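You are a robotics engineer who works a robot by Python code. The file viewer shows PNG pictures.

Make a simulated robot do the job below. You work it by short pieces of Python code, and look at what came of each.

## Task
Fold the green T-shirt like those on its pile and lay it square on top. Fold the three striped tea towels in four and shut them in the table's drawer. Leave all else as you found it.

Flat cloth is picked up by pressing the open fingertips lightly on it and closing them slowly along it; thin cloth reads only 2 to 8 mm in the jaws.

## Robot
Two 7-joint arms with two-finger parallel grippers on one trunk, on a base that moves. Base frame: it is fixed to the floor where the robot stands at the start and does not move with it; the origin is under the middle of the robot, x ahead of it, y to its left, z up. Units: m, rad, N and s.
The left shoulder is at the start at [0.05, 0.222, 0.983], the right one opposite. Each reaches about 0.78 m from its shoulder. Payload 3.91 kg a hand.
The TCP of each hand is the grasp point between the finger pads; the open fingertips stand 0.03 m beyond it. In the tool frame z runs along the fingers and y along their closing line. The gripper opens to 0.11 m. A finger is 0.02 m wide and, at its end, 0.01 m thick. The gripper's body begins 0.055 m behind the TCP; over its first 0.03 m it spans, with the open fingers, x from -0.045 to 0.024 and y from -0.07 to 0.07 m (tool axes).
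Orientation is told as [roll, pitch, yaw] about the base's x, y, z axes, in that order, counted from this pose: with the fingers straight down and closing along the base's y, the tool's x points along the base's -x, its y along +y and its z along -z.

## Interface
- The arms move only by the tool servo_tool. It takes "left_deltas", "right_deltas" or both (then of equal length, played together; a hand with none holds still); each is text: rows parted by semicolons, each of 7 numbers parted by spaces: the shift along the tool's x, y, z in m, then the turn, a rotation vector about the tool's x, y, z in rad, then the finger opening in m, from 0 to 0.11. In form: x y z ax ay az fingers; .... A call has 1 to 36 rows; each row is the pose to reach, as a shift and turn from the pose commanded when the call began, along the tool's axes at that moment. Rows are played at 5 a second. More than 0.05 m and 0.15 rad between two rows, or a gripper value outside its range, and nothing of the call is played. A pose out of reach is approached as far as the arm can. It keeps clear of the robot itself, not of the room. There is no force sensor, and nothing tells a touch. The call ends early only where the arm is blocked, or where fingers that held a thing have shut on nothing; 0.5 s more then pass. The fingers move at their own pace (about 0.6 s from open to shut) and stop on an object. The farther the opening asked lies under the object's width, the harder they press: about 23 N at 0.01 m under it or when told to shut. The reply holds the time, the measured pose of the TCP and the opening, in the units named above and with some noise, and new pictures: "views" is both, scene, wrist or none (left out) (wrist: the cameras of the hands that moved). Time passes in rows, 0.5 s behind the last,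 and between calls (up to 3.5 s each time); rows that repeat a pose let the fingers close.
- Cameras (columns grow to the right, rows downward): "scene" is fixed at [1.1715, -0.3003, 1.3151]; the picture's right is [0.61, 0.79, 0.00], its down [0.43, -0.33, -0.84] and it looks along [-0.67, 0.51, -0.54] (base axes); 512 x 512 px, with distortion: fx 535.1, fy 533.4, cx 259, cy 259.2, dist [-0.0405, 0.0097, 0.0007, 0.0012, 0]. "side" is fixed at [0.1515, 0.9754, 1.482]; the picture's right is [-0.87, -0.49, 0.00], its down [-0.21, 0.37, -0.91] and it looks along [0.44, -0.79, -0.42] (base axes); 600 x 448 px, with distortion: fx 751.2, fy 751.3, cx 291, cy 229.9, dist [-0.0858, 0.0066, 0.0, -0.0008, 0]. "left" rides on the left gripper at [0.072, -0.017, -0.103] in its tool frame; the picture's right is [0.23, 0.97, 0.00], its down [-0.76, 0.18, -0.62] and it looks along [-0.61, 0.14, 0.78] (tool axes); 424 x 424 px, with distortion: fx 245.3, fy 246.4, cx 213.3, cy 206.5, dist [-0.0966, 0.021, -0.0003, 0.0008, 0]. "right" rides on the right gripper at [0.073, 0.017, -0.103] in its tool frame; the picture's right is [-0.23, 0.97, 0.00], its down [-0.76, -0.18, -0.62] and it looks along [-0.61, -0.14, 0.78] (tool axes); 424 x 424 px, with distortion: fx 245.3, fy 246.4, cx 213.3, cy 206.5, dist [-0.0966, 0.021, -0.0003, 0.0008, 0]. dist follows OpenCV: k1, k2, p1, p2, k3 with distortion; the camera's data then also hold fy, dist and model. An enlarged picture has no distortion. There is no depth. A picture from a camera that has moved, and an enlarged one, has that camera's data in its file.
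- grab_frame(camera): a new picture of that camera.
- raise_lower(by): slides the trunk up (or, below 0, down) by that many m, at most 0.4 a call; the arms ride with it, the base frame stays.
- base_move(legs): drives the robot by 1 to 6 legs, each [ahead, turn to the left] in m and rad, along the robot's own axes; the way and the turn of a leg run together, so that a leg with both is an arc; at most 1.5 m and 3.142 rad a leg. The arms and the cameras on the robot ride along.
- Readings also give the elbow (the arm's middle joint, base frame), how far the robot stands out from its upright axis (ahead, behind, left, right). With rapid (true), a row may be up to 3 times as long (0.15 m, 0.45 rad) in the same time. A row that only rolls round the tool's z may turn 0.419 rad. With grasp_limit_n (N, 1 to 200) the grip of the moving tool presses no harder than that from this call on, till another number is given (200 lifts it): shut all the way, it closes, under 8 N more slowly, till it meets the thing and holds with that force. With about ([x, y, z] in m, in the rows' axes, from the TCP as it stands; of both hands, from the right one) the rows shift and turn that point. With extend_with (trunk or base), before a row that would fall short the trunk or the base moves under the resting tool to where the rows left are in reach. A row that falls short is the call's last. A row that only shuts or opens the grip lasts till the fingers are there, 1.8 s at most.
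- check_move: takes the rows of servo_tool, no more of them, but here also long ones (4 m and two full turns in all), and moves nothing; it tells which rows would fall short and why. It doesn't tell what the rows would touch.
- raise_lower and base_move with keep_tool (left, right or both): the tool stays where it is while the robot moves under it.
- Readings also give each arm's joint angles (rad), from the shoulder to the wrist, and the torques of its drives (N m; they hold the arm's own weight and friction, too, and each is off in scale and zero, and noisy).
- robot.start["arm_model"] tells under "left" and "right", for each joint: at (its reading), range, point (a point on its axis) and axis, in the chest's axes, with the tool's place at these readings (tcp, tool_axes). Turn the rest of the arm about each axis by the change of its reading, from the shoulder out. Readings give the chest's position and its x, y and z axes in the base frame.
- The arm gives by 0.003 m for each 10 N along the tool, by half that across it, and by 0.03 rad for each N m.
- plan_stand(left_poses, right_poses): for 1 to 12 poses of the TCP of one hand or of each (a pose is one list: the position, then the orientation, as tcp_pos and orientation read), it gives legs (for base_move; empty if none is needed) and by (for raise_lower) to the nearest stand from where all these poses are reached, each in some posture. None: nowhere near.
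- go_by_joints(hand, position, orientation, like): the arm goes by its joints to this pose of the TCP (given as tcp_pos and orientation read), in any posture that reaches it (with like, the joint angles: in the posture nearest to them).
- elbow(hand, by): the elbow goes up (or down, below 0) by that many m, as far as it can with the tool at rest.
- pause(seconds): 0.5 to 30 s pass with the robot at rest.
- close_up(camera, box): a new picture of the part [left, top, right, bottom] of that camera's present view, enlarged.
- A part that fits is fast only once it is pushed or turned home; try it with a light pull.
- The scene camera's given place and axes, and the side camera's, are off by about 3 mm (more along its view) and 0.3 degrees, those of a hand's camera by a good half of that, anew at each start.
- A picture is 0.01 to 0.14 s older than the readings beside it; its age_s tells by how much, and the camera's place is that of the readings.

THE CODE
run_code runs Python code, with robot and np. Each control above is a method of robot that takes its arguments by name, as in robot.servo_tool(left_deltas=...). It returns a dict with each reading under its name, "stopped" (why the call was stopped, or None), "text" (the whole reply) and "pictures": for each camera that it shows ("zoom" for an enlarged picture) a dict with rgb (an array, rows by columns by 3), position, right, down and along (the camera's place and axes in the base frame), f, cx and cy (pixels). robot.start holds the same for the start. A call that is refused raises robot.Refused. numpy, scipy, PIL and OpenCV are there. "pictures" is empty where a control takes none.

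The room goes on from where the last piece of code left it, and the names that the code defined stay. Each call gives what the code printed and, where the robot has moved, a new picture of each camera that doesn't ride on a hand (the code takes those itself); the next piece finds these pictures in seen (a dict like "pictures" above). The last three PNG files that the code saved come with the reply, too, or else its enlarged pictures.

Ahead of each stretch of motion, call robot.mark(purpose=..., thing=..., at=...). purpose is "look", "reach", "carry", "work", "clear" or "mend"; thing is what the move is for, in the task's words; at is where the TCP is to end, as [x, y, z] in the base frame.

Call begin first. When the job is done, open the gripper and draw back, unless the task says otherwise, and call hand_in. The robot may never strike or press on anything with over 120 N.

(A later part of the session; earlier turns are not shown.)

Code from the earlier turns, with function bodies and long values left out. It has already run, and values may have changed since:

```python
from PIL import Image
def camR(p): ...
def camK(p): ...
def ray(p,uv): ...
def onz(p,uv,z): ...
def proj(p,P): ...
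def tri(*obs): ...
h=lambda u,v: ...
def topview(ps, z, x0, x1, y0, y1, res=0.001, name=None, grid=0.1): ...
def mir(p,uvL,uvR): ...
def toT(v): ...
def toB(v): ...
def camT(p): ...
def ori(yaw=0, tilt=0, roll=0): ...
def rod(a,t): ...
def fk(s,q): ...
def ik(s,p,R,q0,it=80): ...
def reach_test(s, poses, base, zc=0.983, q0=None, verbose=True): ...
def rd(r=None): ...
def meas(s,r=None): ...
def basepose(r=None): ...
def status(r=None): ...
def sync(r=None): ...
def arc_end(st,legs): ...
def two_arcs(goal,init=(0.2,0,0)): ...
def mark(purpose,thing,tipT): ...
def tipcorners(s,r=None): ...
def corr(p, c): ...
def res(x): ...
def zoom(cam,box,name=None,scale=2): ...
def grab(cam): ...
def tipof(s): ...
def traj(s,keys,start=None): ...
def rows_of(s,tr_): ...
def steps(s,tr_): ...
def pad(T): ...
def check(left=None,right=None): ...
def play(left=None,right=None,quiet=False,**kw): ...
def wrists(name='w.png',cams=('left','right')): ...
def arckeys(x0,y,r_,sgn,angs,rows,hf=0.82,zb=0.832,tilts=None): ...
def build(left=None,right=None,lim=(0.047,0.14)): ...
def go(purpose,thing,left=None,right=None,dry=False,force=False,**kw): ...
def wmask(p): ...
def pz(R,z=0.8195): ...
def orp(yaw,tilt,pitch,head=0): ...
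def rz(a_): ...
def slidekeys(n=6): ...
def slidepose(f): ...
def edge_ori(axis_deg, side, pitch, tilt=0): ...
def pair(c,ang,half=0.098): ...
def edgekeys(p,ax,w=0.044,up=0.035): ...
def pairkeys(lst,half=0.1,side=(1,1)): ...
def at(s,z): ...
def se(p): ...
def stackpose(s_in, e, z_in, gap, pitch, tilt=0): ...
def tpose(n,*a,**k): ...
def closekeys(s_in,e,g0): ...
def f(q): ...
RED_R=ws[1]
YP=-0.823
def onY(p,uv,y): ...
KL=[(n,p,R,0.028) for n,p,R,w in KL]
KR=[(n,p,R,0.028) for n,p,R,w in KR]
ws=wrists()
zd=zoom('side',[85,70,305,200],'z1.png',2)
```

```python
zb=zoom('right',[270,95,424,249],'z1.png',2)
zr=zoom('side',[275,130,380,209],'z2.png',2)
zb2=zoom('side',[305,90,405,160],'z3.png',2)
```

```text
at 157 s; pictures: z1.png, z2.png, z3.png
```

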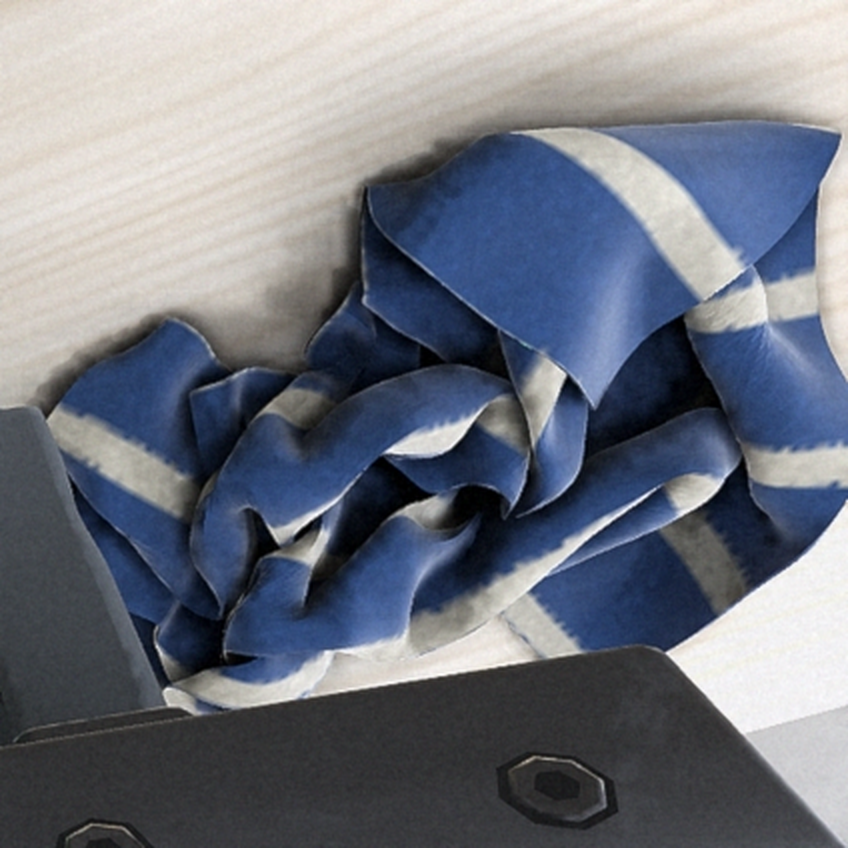

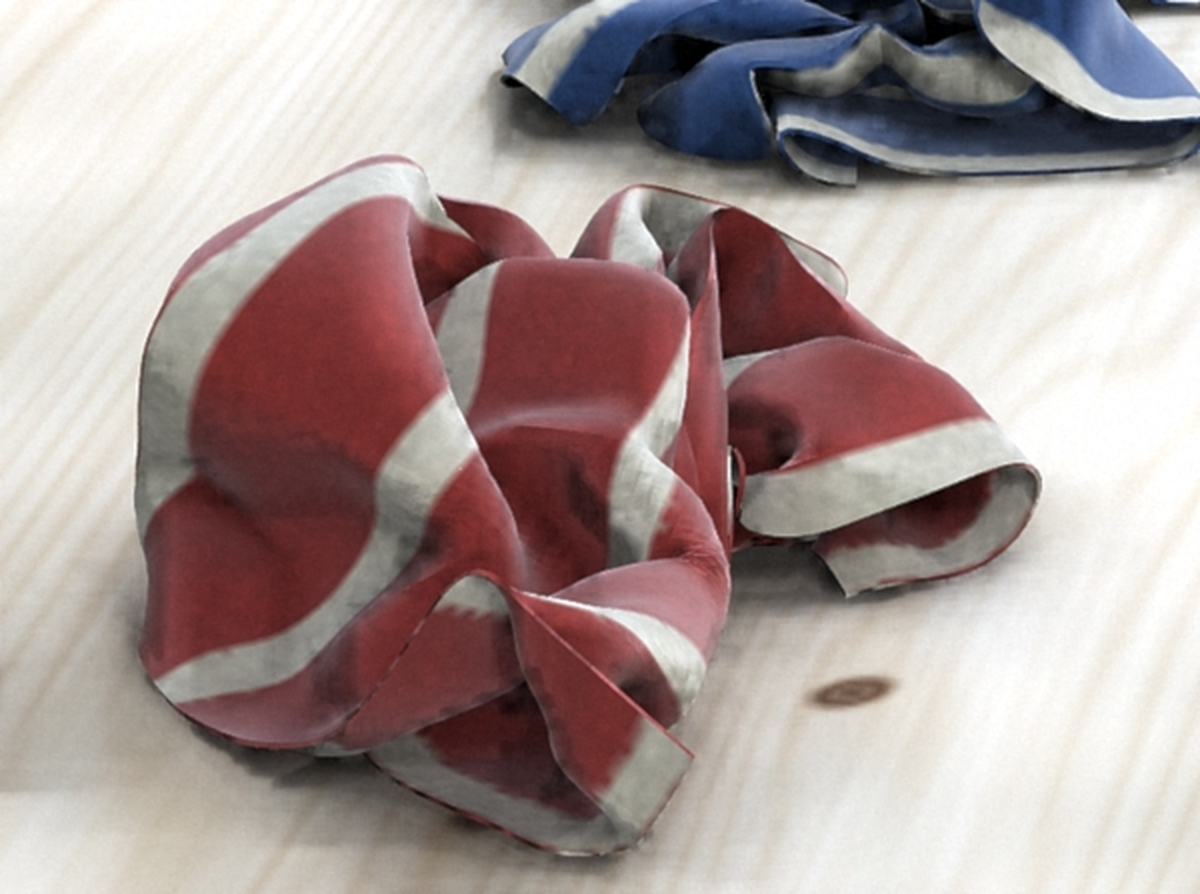

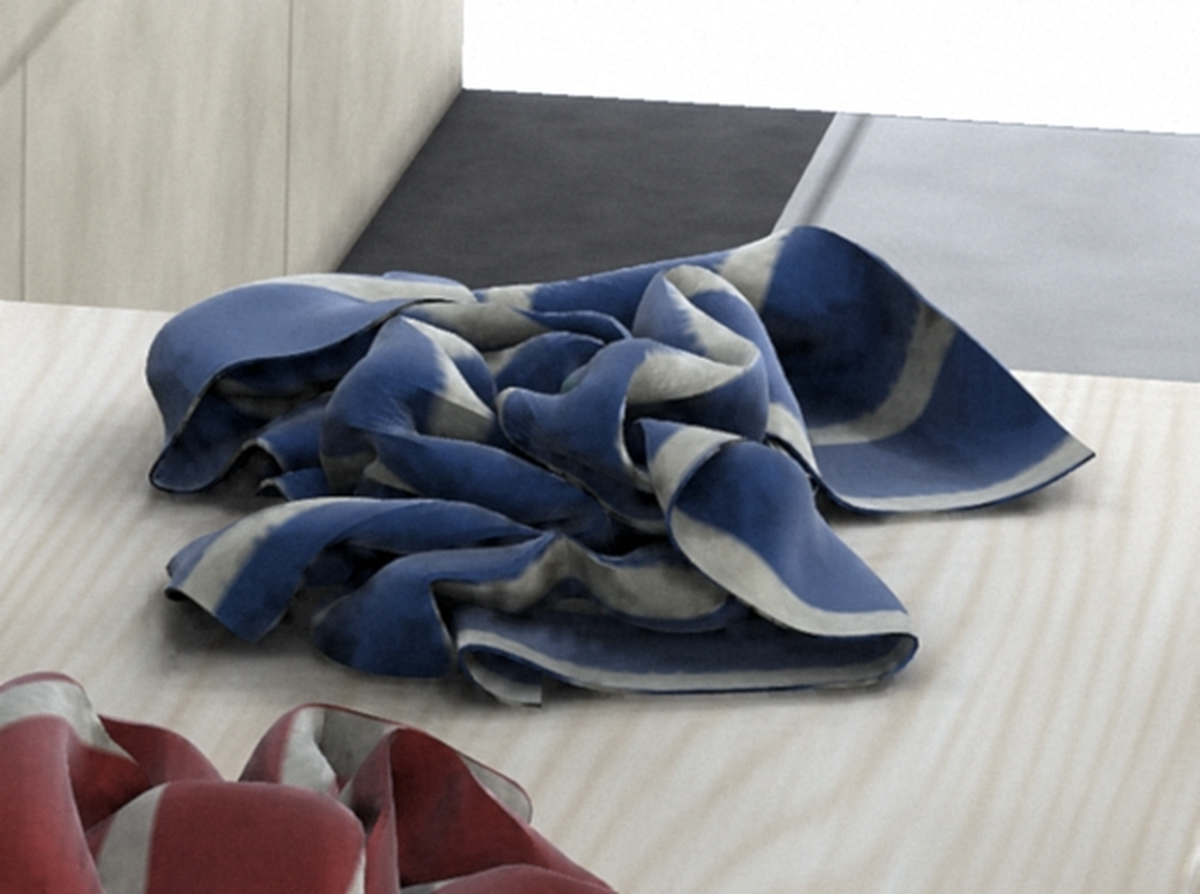

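```python
BLUE=dict(zb=zb,zb2=zb2);RED=dict(zr=zr)
r=go('reach','yellow tea towel',None,[(8,(1.11,-1.12,1.0),ori(176,-35),0.045)])
R1=grab('right');Image.fromarray(R1['rgb'][:330]).resize((1272,990),Image.LANCZOS).save('w.png')
zy=zoom('side',[200,85,300,145],'z1.png',2)
```

```text
rows 8 {'right': array([0.043, 0.069])}
every row is in reach
left tip [ 0.9192 -0.7801  1.1001] yaw/tilt/roll [19.9 10.  -0.3] w 0.0398 q [ 2.02  0.29 -1.68  1.32 -1.33  1.66 -1.77] elb [ 0.72 -0.56  1.27]
right tip [ 1.1099 -1.1203  0.9997] yaw/tilt/roll [176.  -35.    0.2] w 0.0455 q [ 1.59  0.59 -1.49  1.03 -1.92  1.13  0.57] elb [ 0.72 -1.22  1.16]
t 159.5 base [ 0.4108 -0.8443 -0.0666] chest z 1.1487 stopped: None
lag {'right': array([-0.0001, -0.0002, -0.0003])}
at 160 s; pictures: scene, side, w.png, z1.png
```

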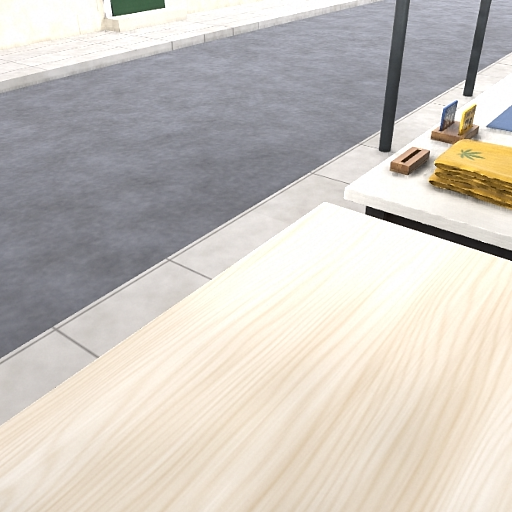

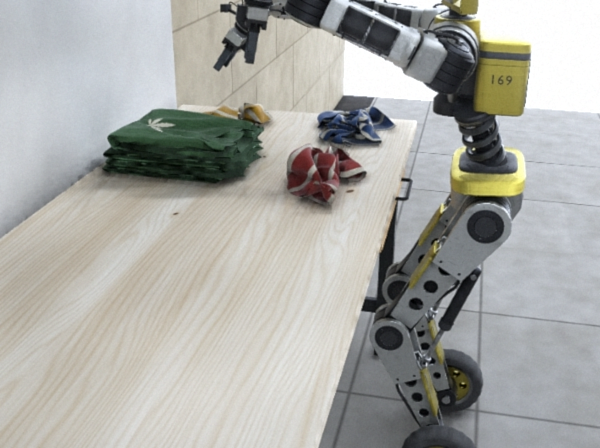

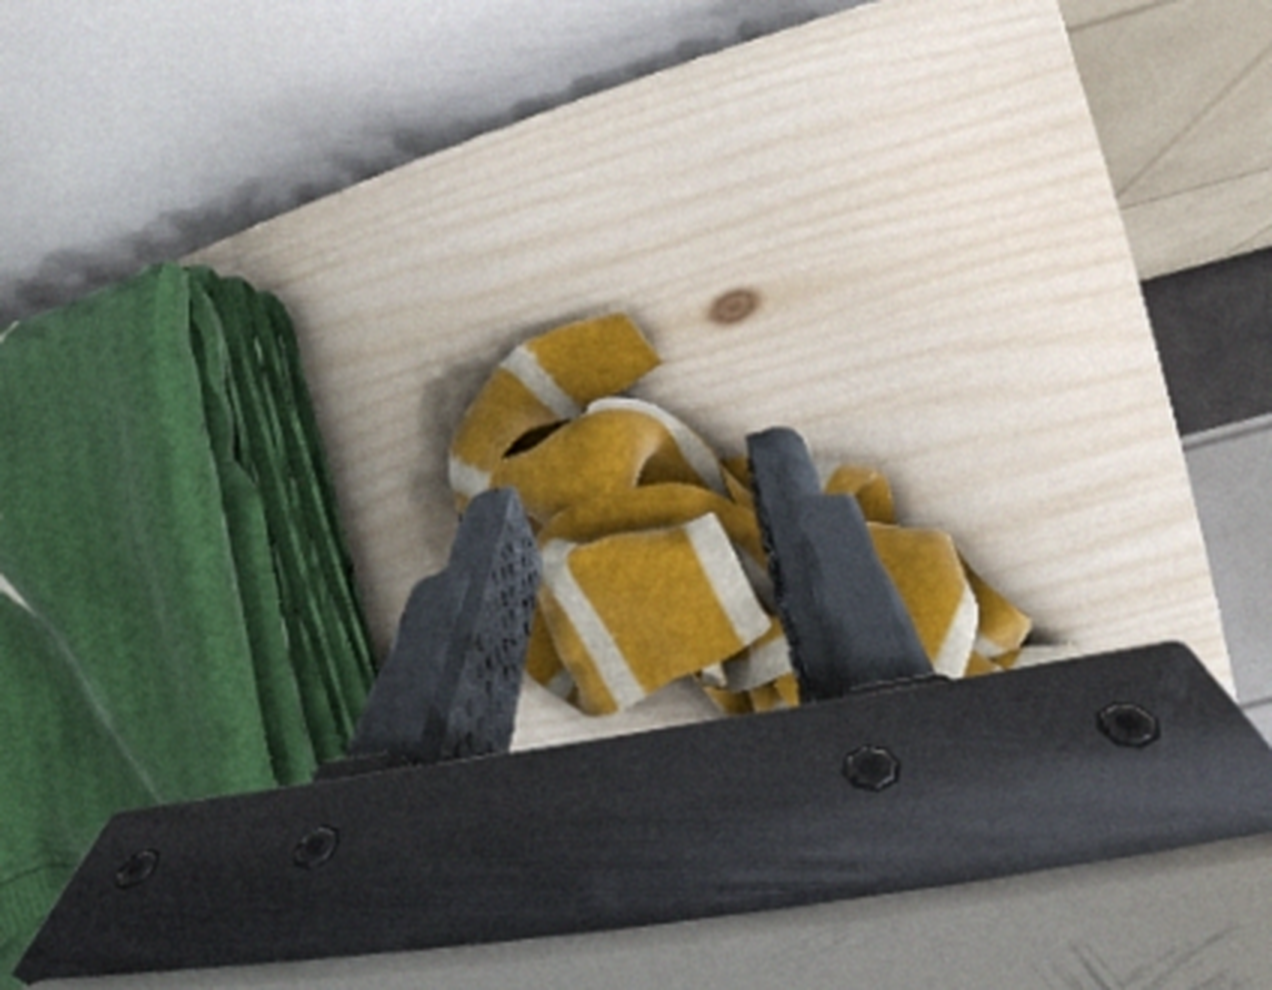

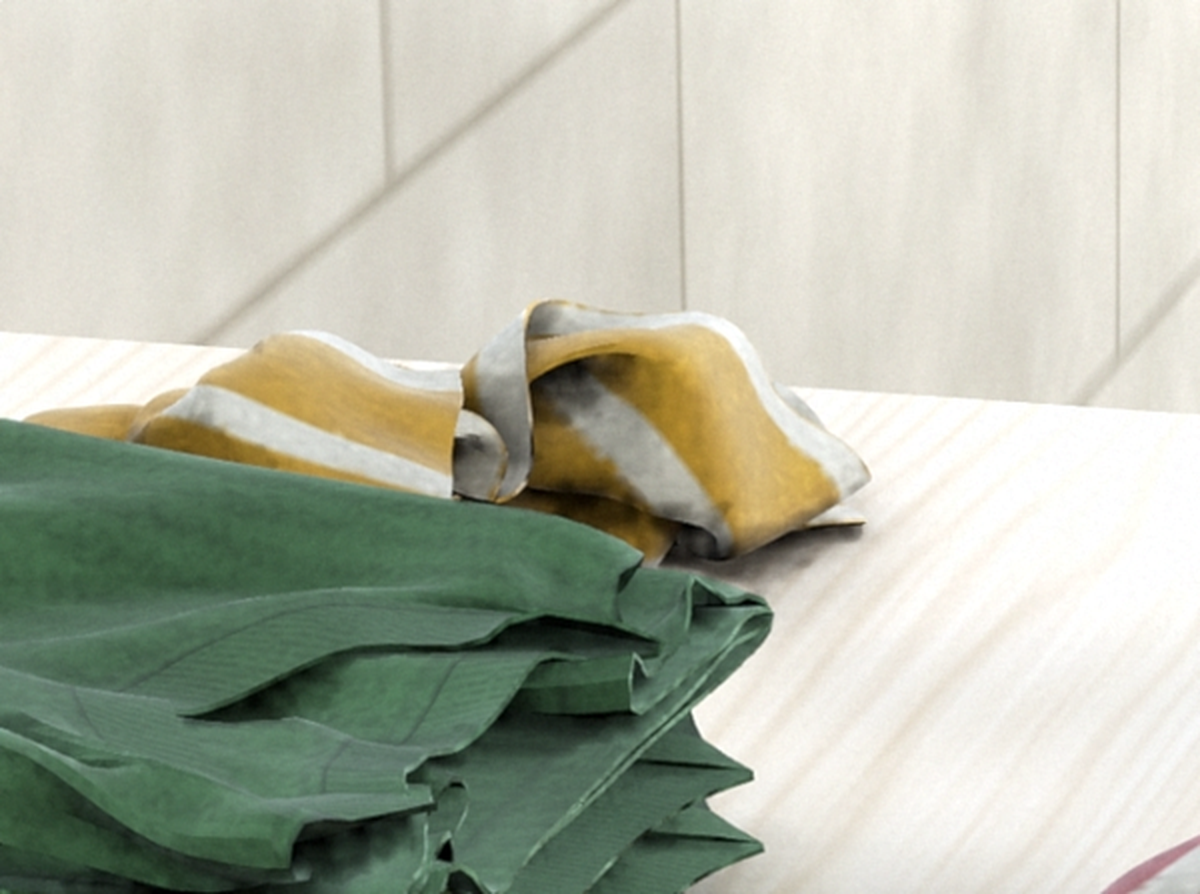

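```python
zw=zoom('right',[140,90,370,250],'z1.png',2.4)
t3=lambda u,v:(u/3,v/3)
print('corner',tri((R1,t3(770,625)),(zy,h(460,370))))
print('along white',tri((R1,t3(712,514)),(zy,h(305,331))))
print('stripe 2 at edge',tri((R1,t3(630,700)),(zy,h(452,485))))
print('other',onz(zy,h(863,523),0.826),onz(R1,t3(1080,646),0.826),onz(R1,t3(662,362),0.83))
Image.fromarray(RED_R['rgb'][0:110,130:260]).resize((910,770),Image.LANCZOS).save('z2.png')
```

```text
corner (array([ 1.067 , -1.1422,  0.8749]), [0.0006, 0.0006])
along white (array([ 1.1075, -1.133 ,  0.8848]), [0.0045, 0.0045])
stripe 2 at edge (array([ 1.0506, -1.0821,  0.8643]), [0.0008, 0.0008])
other [ 0.9799 -1.1978  0.826 ] [ 1.0218 -1.2688  0.826 ] [ 1.1848 -1.1268  0.83  ]
at 160 s; pictures: z1.png, z2.png
```

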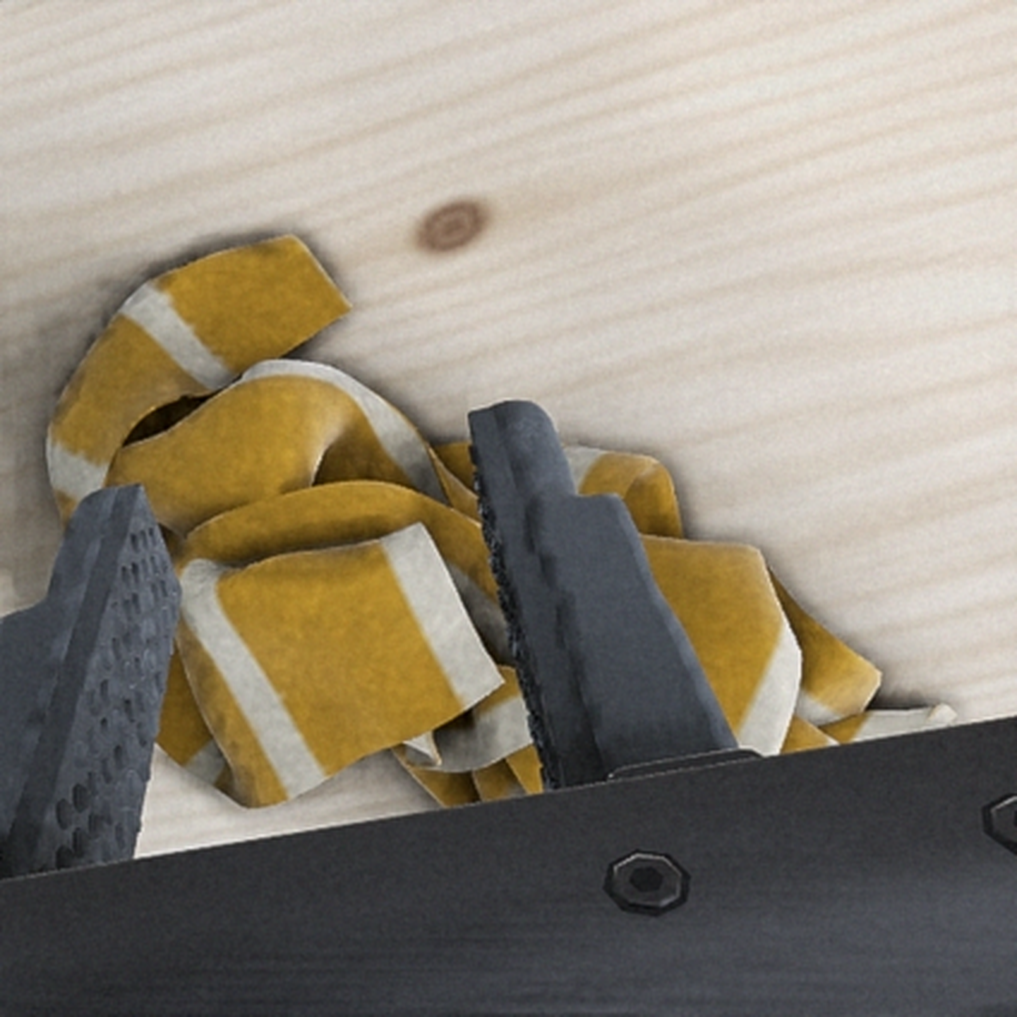

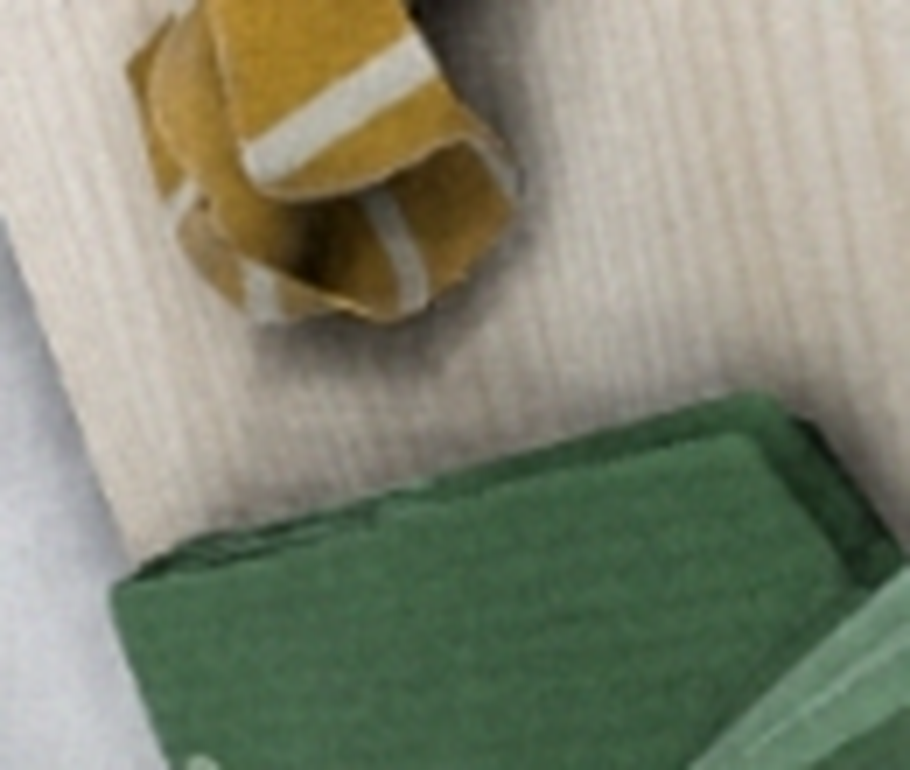

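```python
Rg=orp(-90,0,63,14)
r=go('reach','yellow tea towel',None,[(7,(1.04,-1.13,0.96),orp(-135,-12,45,6),0.04),(7,(1.025,-1.139,0.888),Rg,0.04)])
R2=grab('right');zw=zoom('right',[120,60,330,240],'z1.png',2.4)
zy=zoom('side',[200,85,300,145],'z2.png',2)
```

```text
rows 17 {'right': array([0.014, 0.13 ])}
every row is in reach
left tip [ 0.9192 -0.7799  1.1   ] yaw/tilt/roll [19.9 10.  -0.3] w 0.0398 q [ 2.03  0.29 -1.7   1.32 -1.31  1.65 -1.78] elb [ 0.72 -0.56  1.27]
right tip [ 1.0243 -1.1392  0.8881] yaw/tilt/roll [-75.9   0.4  63. ] w 0.0395 q [ 1.09  1.09 -1.47  1.66 -2.85  0.36 -0.42] elb [ 0.6  -1.32  1.08]
t 163.4 base [ 0.4108 -0.8443 -0.0666] chest z 1.1482 stopped: None
lag {'right': array([-0.0007, -0.0002,  0.0001])}
at 163 s; pictures: scene, side, z1.png, z2.png
```

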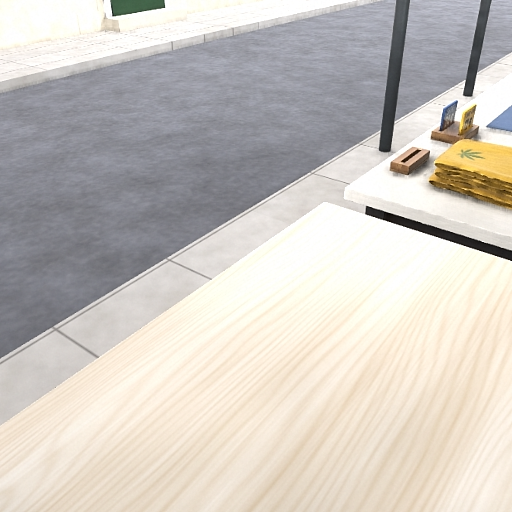

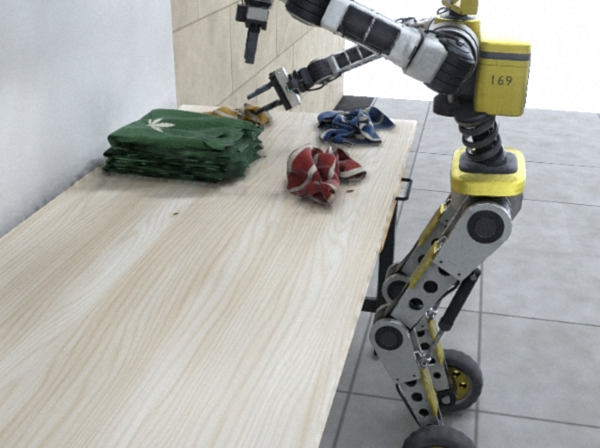

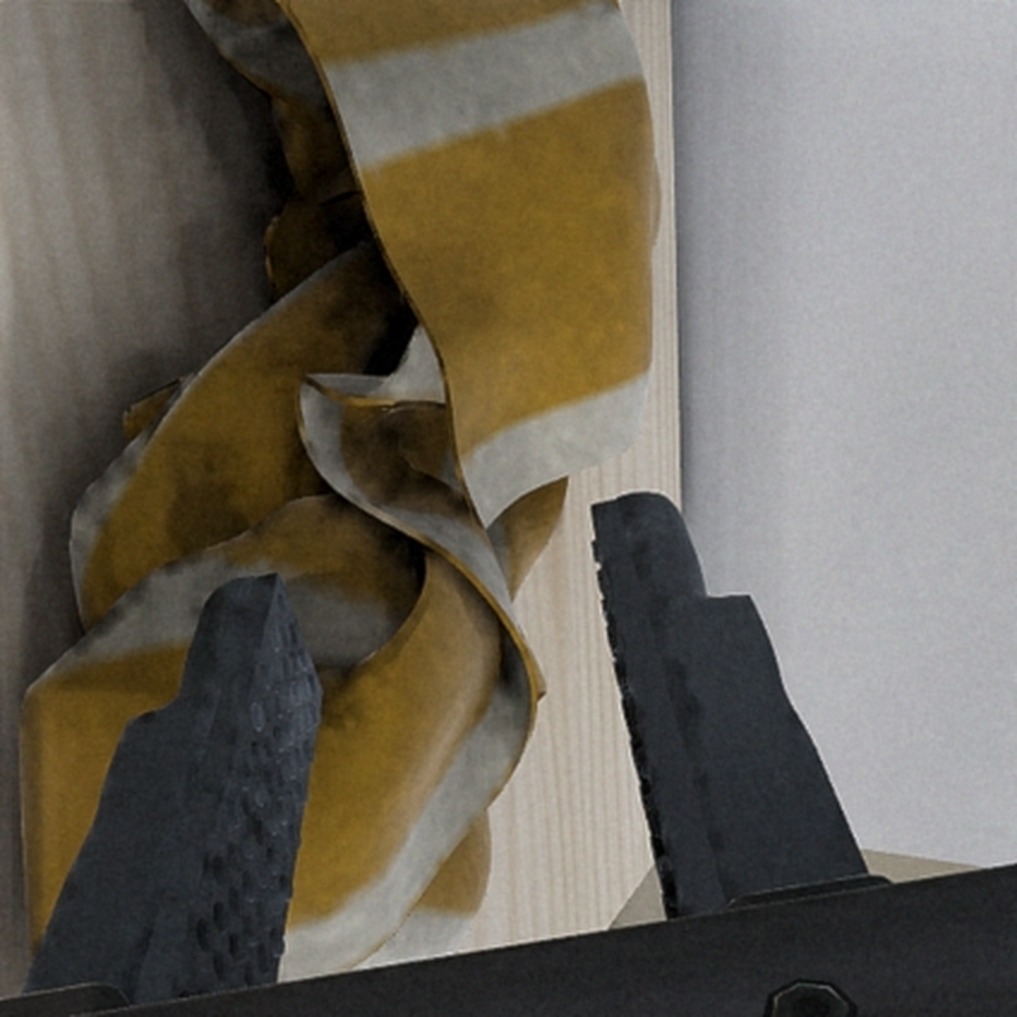

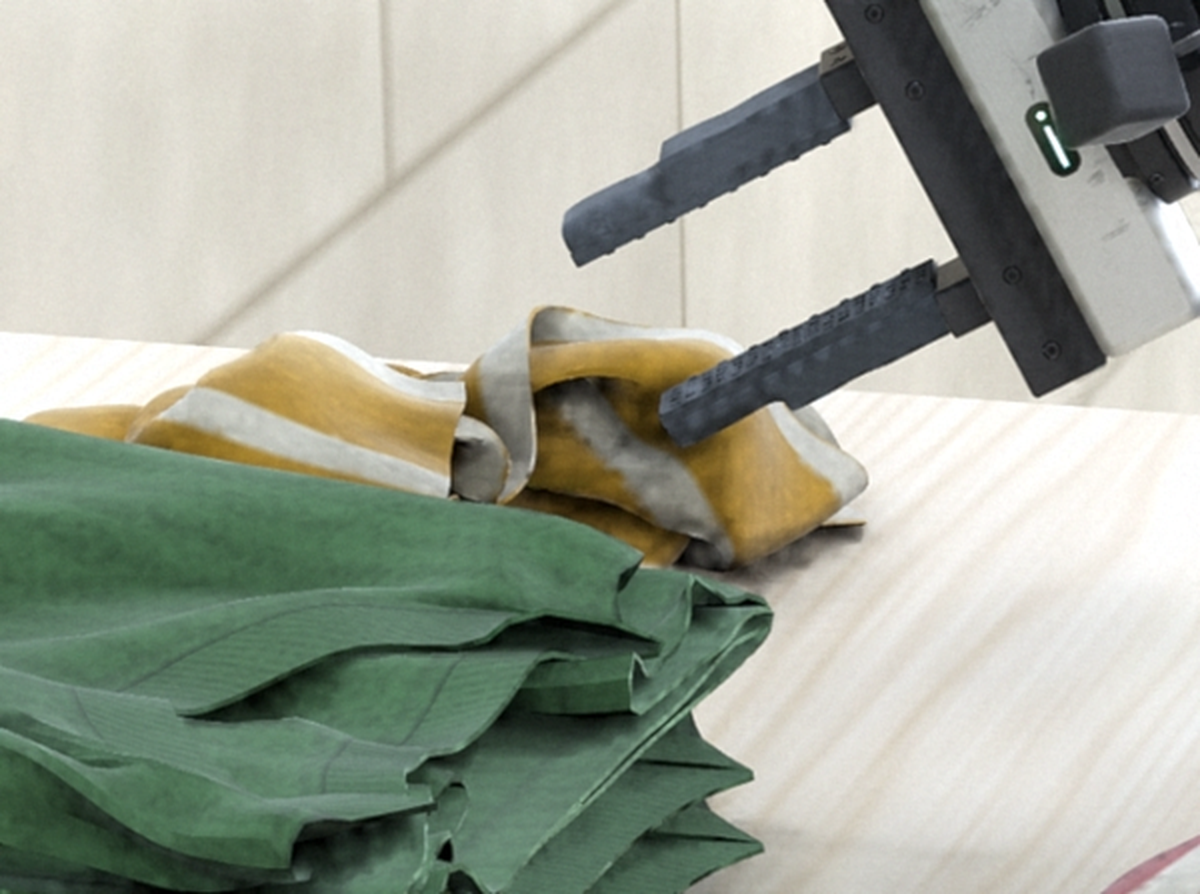

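```python
t24=lambda u,v:(u/2.4,v/2.4)
Cn=tri((zw,t24(487,527)),(zy,h(463,382)))[0];print(Cn,tri((zw,t24(305,376)),(zy,h(502,503))))
u_=np.array([0.965,0.22,0]);v_=np.array([-0.24,0.97,0])
p0=Cn-0.018*u_+0.04*v_;p0[2]=0.871;p1=Cn+0.026*u_+0.038*v_;p1[2]=0.872;p2=Cn+0.028*u_+0.019*v_;p2[2]=0.876
r=go('reach','yellow tea towel',None,[(4,p0,Rg,0.036),(4,p1,None,None),(3,p2,None,0.025),(3,p2+[0,0,0.002],None,0.0),(1,None,None,None),(5,p2+[-0.01,0,0.07],orp(-90,0,58,10),None)])
R2=grab('right');zw=zoom('right',[120,60,330,240],'z1.png',2.4)
zy=zoom('side',[190,60,310,145],'z2.png',2)
```

```text
[ 1.0649 -1.1398  0.8727] (array([ 1.0476, -1.1124,  0.8521]), [0.0008, 0.0008])
rows 20 {'right': array([0.021, 0.028])}
every row is in reach
left tip [ 0.9191 -0.7801  1.1001] yaw/tilt/roll [19.9 10.  -0.3] w 0.0398 q [ 2.03  0.29 -1.7   1.32 -1.32  1.64 -1.78] elb [ 0.72 -0.56  1.28]
right tip [ 1.0762 -1.1156  0.9465] yaw/tilt/roll [-80.1   0.1  57.8] w 0.0018 q [ 1.22  0.92 -1.34  1.53 -2.4   0.64 -0.82] elb [ 0.64 -1.29  1.08]
t 169.1 base [ 0.4108 -0.8443 -0.0666] chest z 1.149 stopped: None
lag {'right': array([-0.0012, -0.0003,  0.0006])}
at 169 s; pictures: scene, side, z1.png, z2.png
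```

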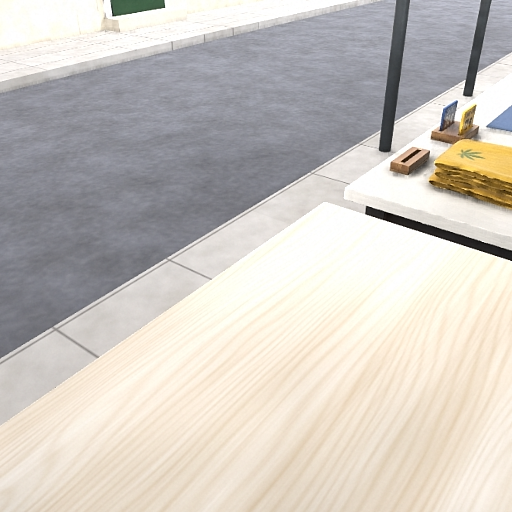

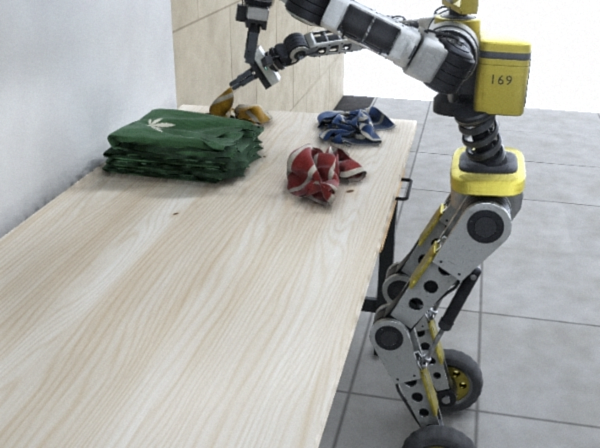

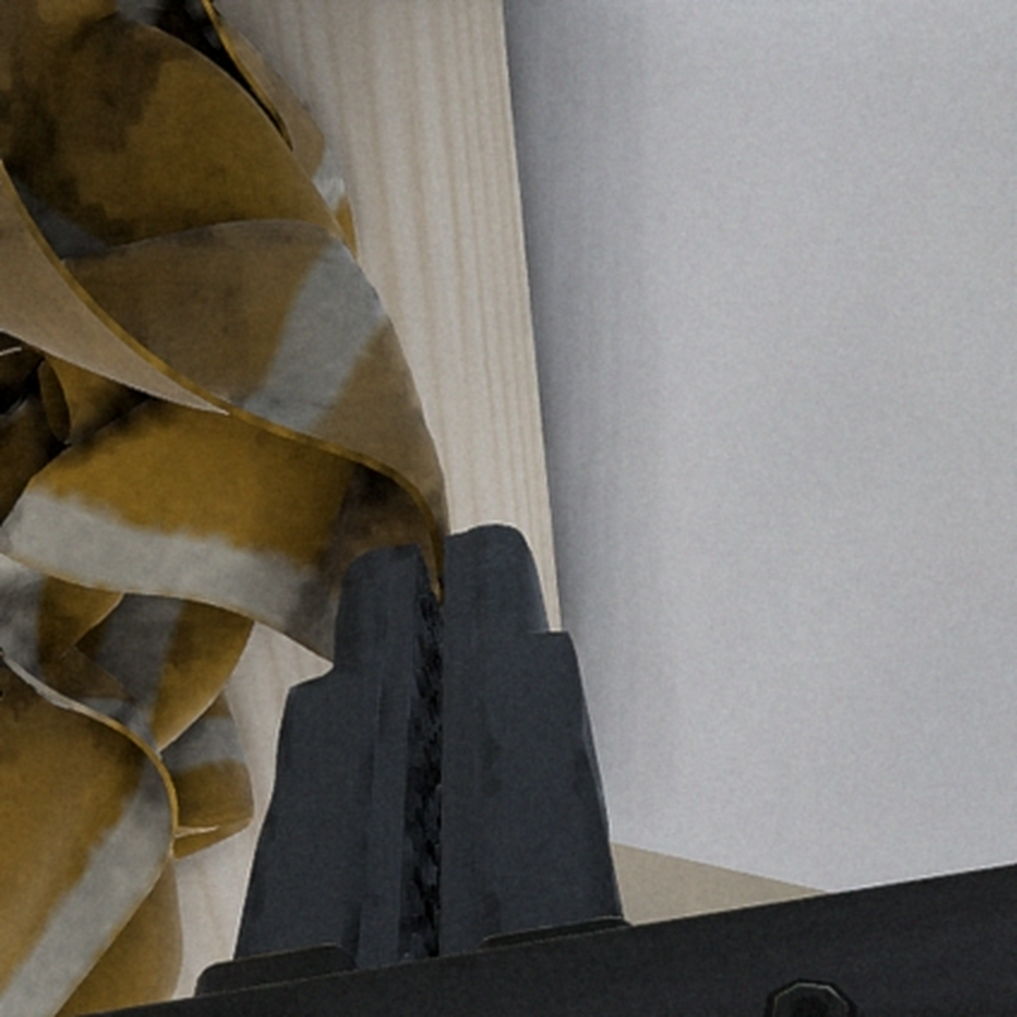

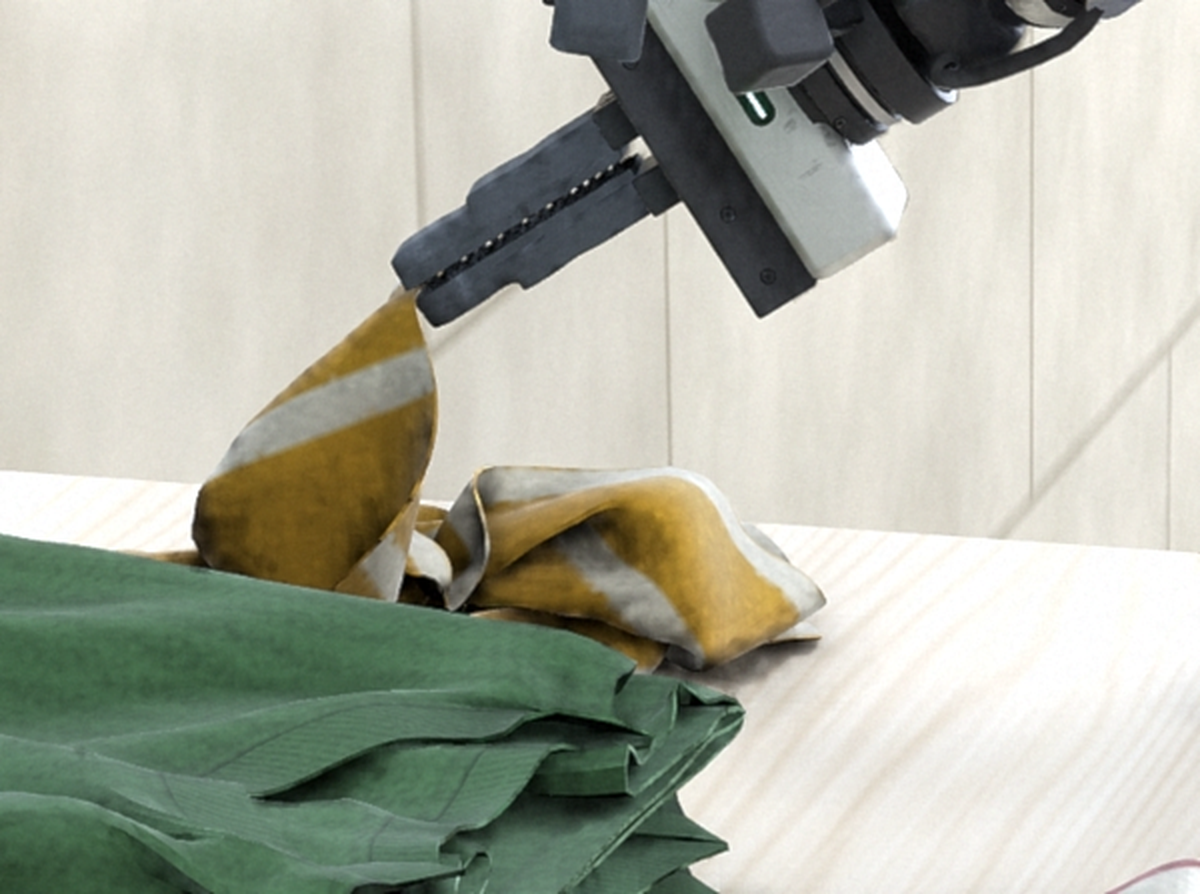

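```python
def look_ori(z,up=(0,0,1),camside=1):
    # fingers along z; the camera (tool +x) toward `up` when camside=1
    z=np.array(z,float);z/=np.linalg.norm(z);x=np.array(up,float)*camside;x=x-z*(x@z);x/=np.linalg.norm(x);return np.array([x,np.cross(z,x),z]).T
r=go('work','yellow tea towel',[(6,(0.88,-0.70,1.14),ori(90,-20),0.05),(10,(0.90,-0.80,1.13),look_ori((0.55,-0.75,-0.35)),0.05)],
  [(6,(1.05,-1.11,1.2),orp(-90,0,62,10),None),(10,(0.98,-1.08,1.5),orp(-90,0,78,10),None)])
if r:
    ws=wrists();S=grab('side');zy=zoom('side',[170,0,350,135],'z2.png',2)
```

```text
rows 21 {'left': array([0.014, 0.139]), 'right': array([0.041, 0.034])}
every row is in reach
left tip [ 0.9    -0.8001  1.1301] yaw/tilt/roll [125.6 -69.6  -0.5] w 0.0486 q [ 1.95  0.98 -1.81  2.1  -1.79  0.36  0.47] elb [ 0.63 -0.39  1.21]
right tip [ 0.9796 -1.0799  1.501 ] yaw/tilt/roll [-79.9  -0.2  78.1] w 0.0018 q [ 2.2   0.63 -1.05  1.2  -1.96  1.33 -1.18] elb [ 0.66 -1.23  1.3 ]
t 174.0 base [ 0.4108 -0.8443 -0.0666] chest z 1.1488 stopped: None
lag {'left': array([ 0.    ,  0.    , -0.0001]), 'right': array([-0.0004,  0.    ,  0.001 ])}
at 176 s; pictures: scene, side, w.png, z2.png
```

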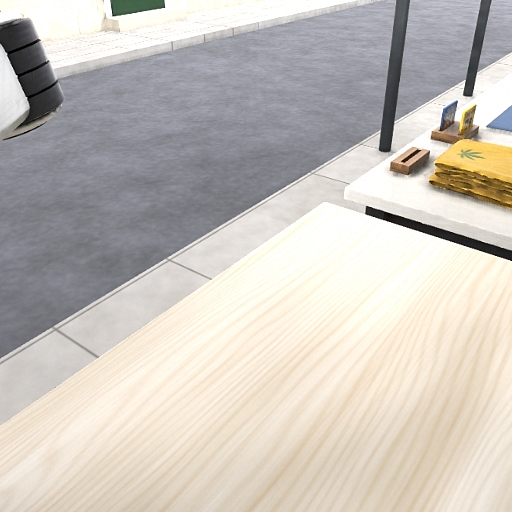

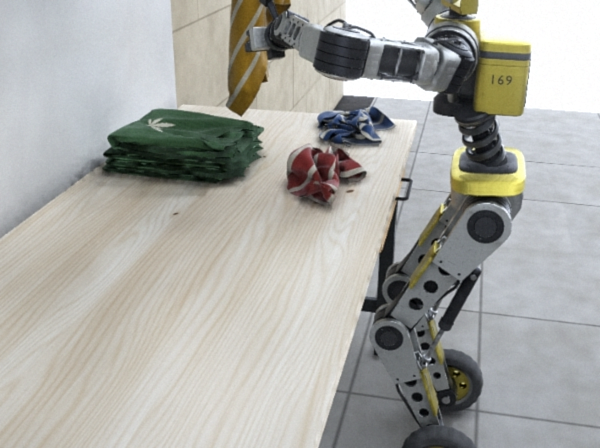

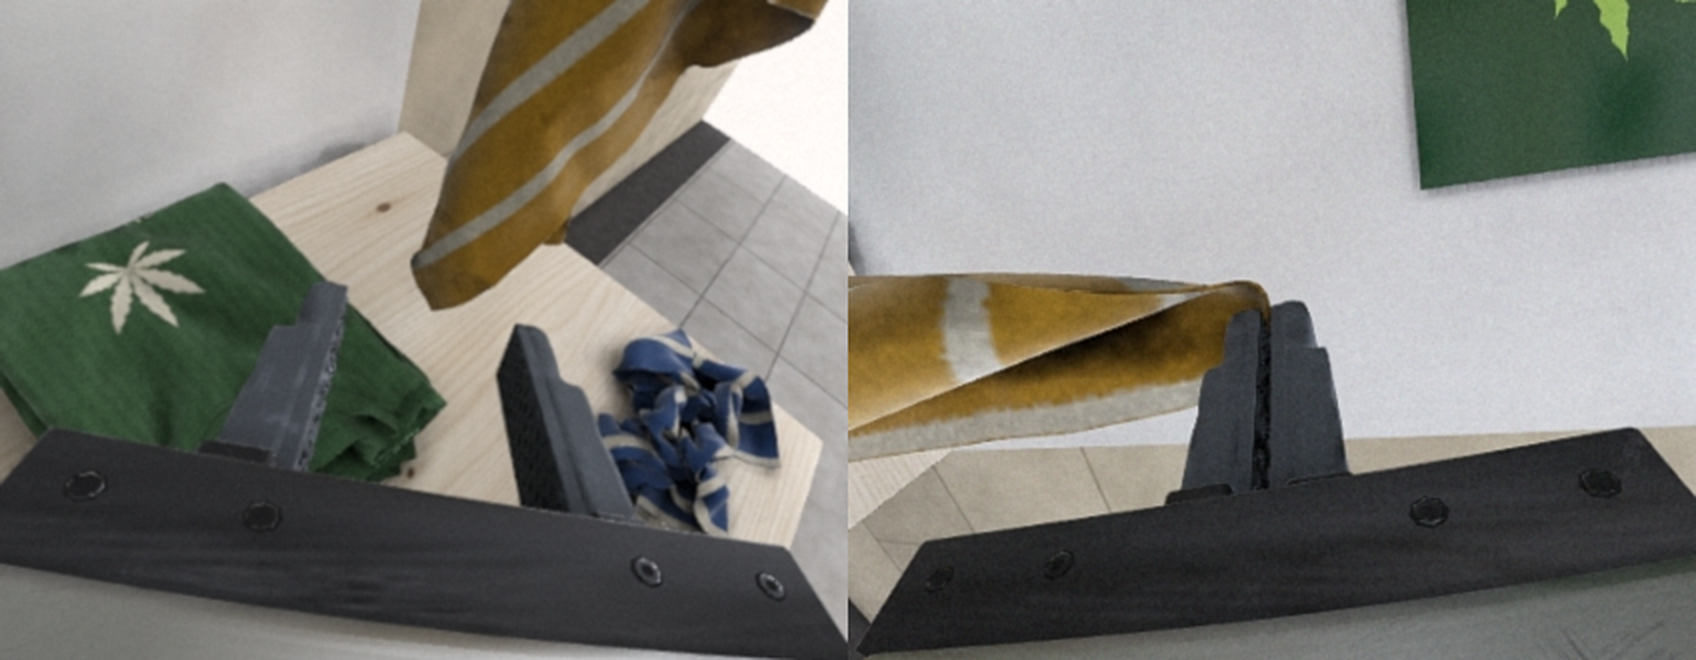

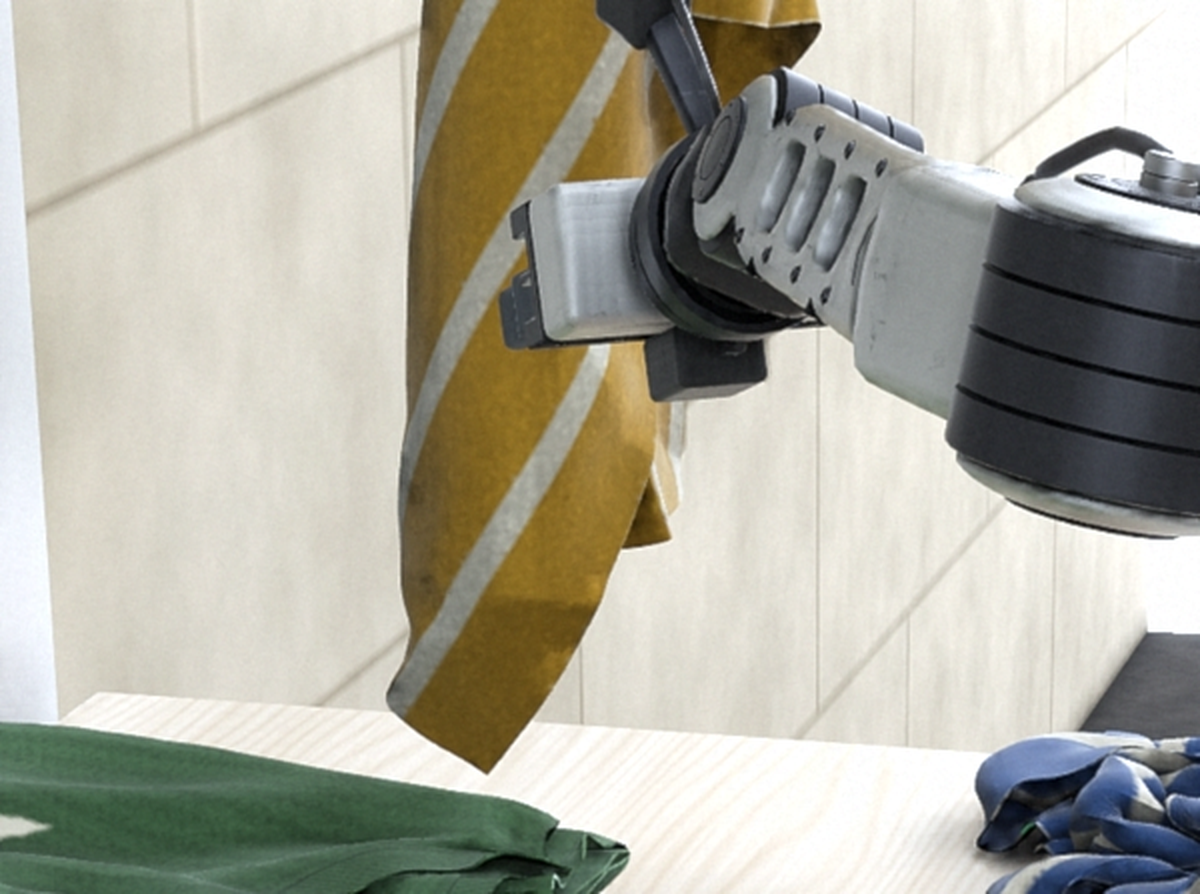

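```python
print('bottom',tri((ws[0],h(433,310)),(zy,h(487,773))))
print('tip',tri((ws[0],h(812,18)),(zy,h(820,25))))
zl=zoom('left',[290,0,424,134],'z1.png',2)
zy2=zoom('side',[230,0,310,50],'z2.png',2)
```

```text
bottom (array([ 1.0124, -1.0193,  0.8889]), [0.0025, 0.0025])
tip (array([ 0.8825, -1.0726,  1.1927]), [0.0003, 0.0003])
at 181 s; pictures: z1.png, z2.png
```

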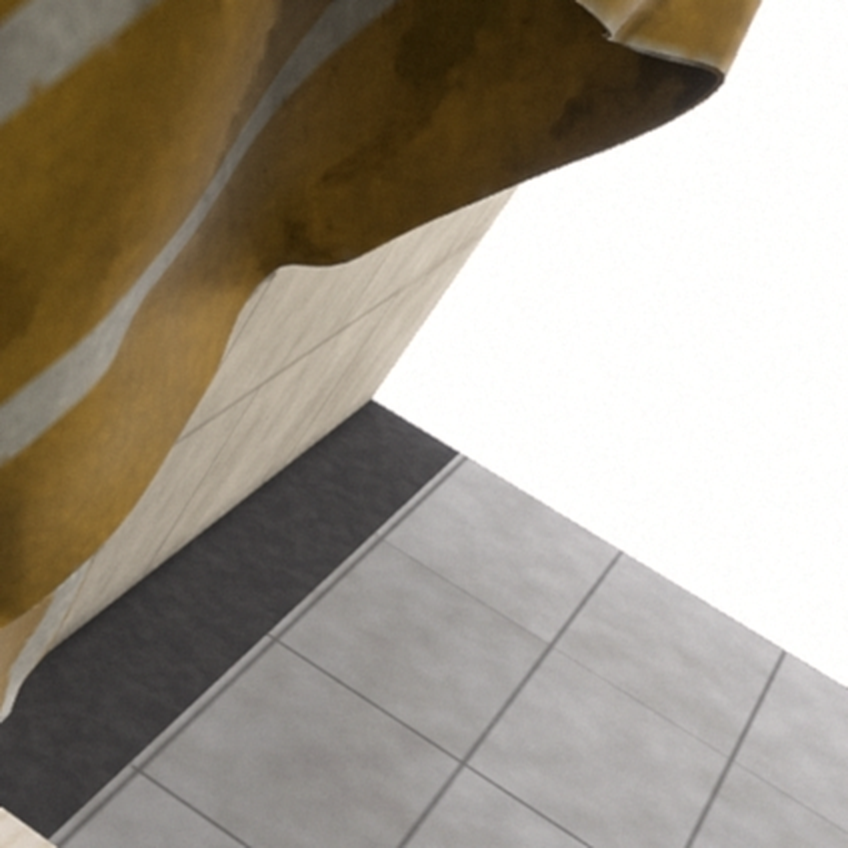

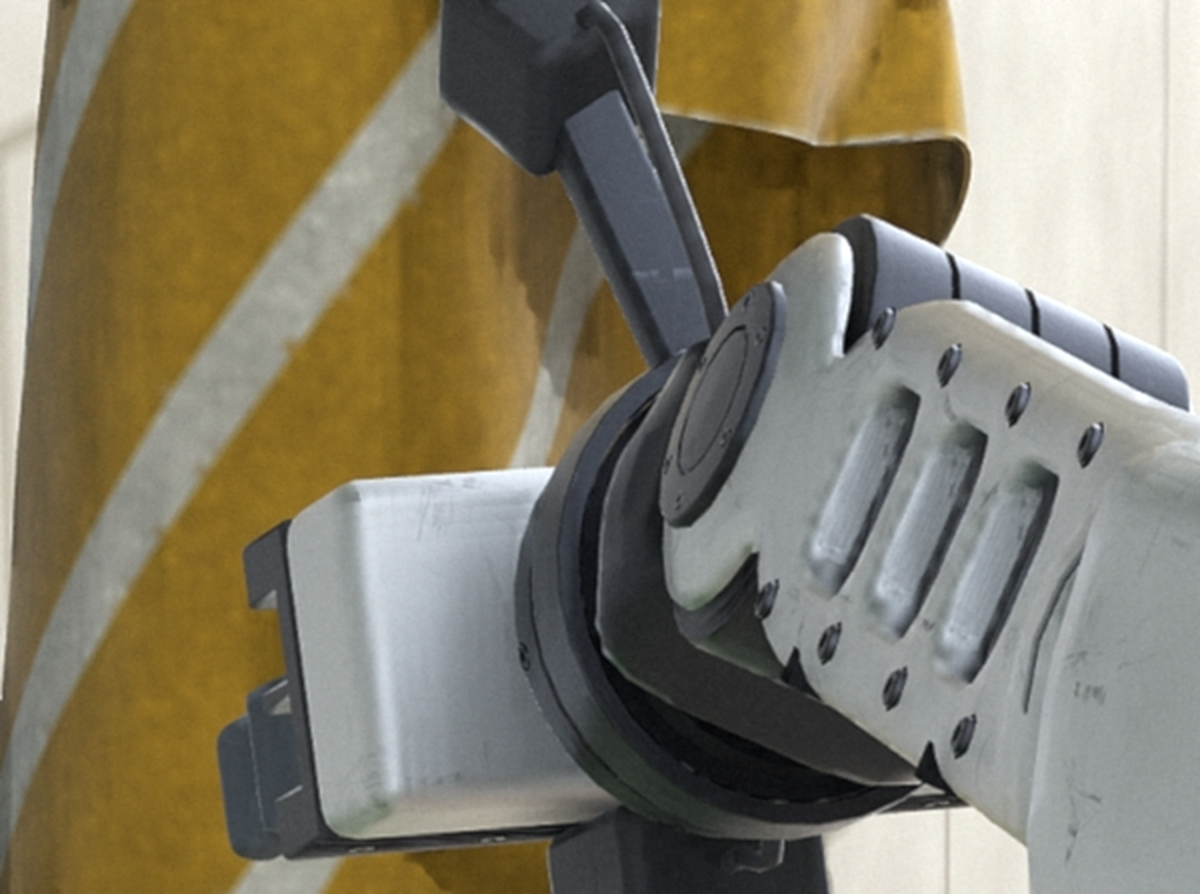

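```python
Lprev=ws[0]
r=go('reach','yellow tea towel',[(6,(0.865,-0.90,1.25),look_ori((0.4,-0.92,0.02)),0.05)],None)
L1=grab('left');Image.fromarray(L1['rgb'][:330]).resize((1272,990),Image.LANCZOS).save('w.png')
zy2=zoom('side',[220,0,320,75],'z2.png',2)
```

```text
rows 6 {'left': array([0.036, 0.09 ])}
every row is in reach
left tip [ 0.8645 -0.8997  1.2504] yaw/tilt/roll [ -58.   -88.7 -171.5] w 0.0486 q [ 1.75  0.76 -1.44  2.04 -2.11  0.21  0.76] elb [ 0.68 -0.43  1.19]
right tip [ 0.9797 -1.0798  1.5006] yaw/tilt/roll [-79.9  -0.1  78.1] w 0.0018 q [ 2.2   0.63 -1.05  1.19 -1.96  1.33 -1.18] elb [ 0.66 -1.23  1.3 ]
t 186.2 base [ 0.4108 -0.8443 -0.0666] chest z 1.1482 stopped: None
lag {'left': array([-0.0004,  0.0003,  0.0003])}
at 187 s; pictures: scene, side, w.png, z2.png
```

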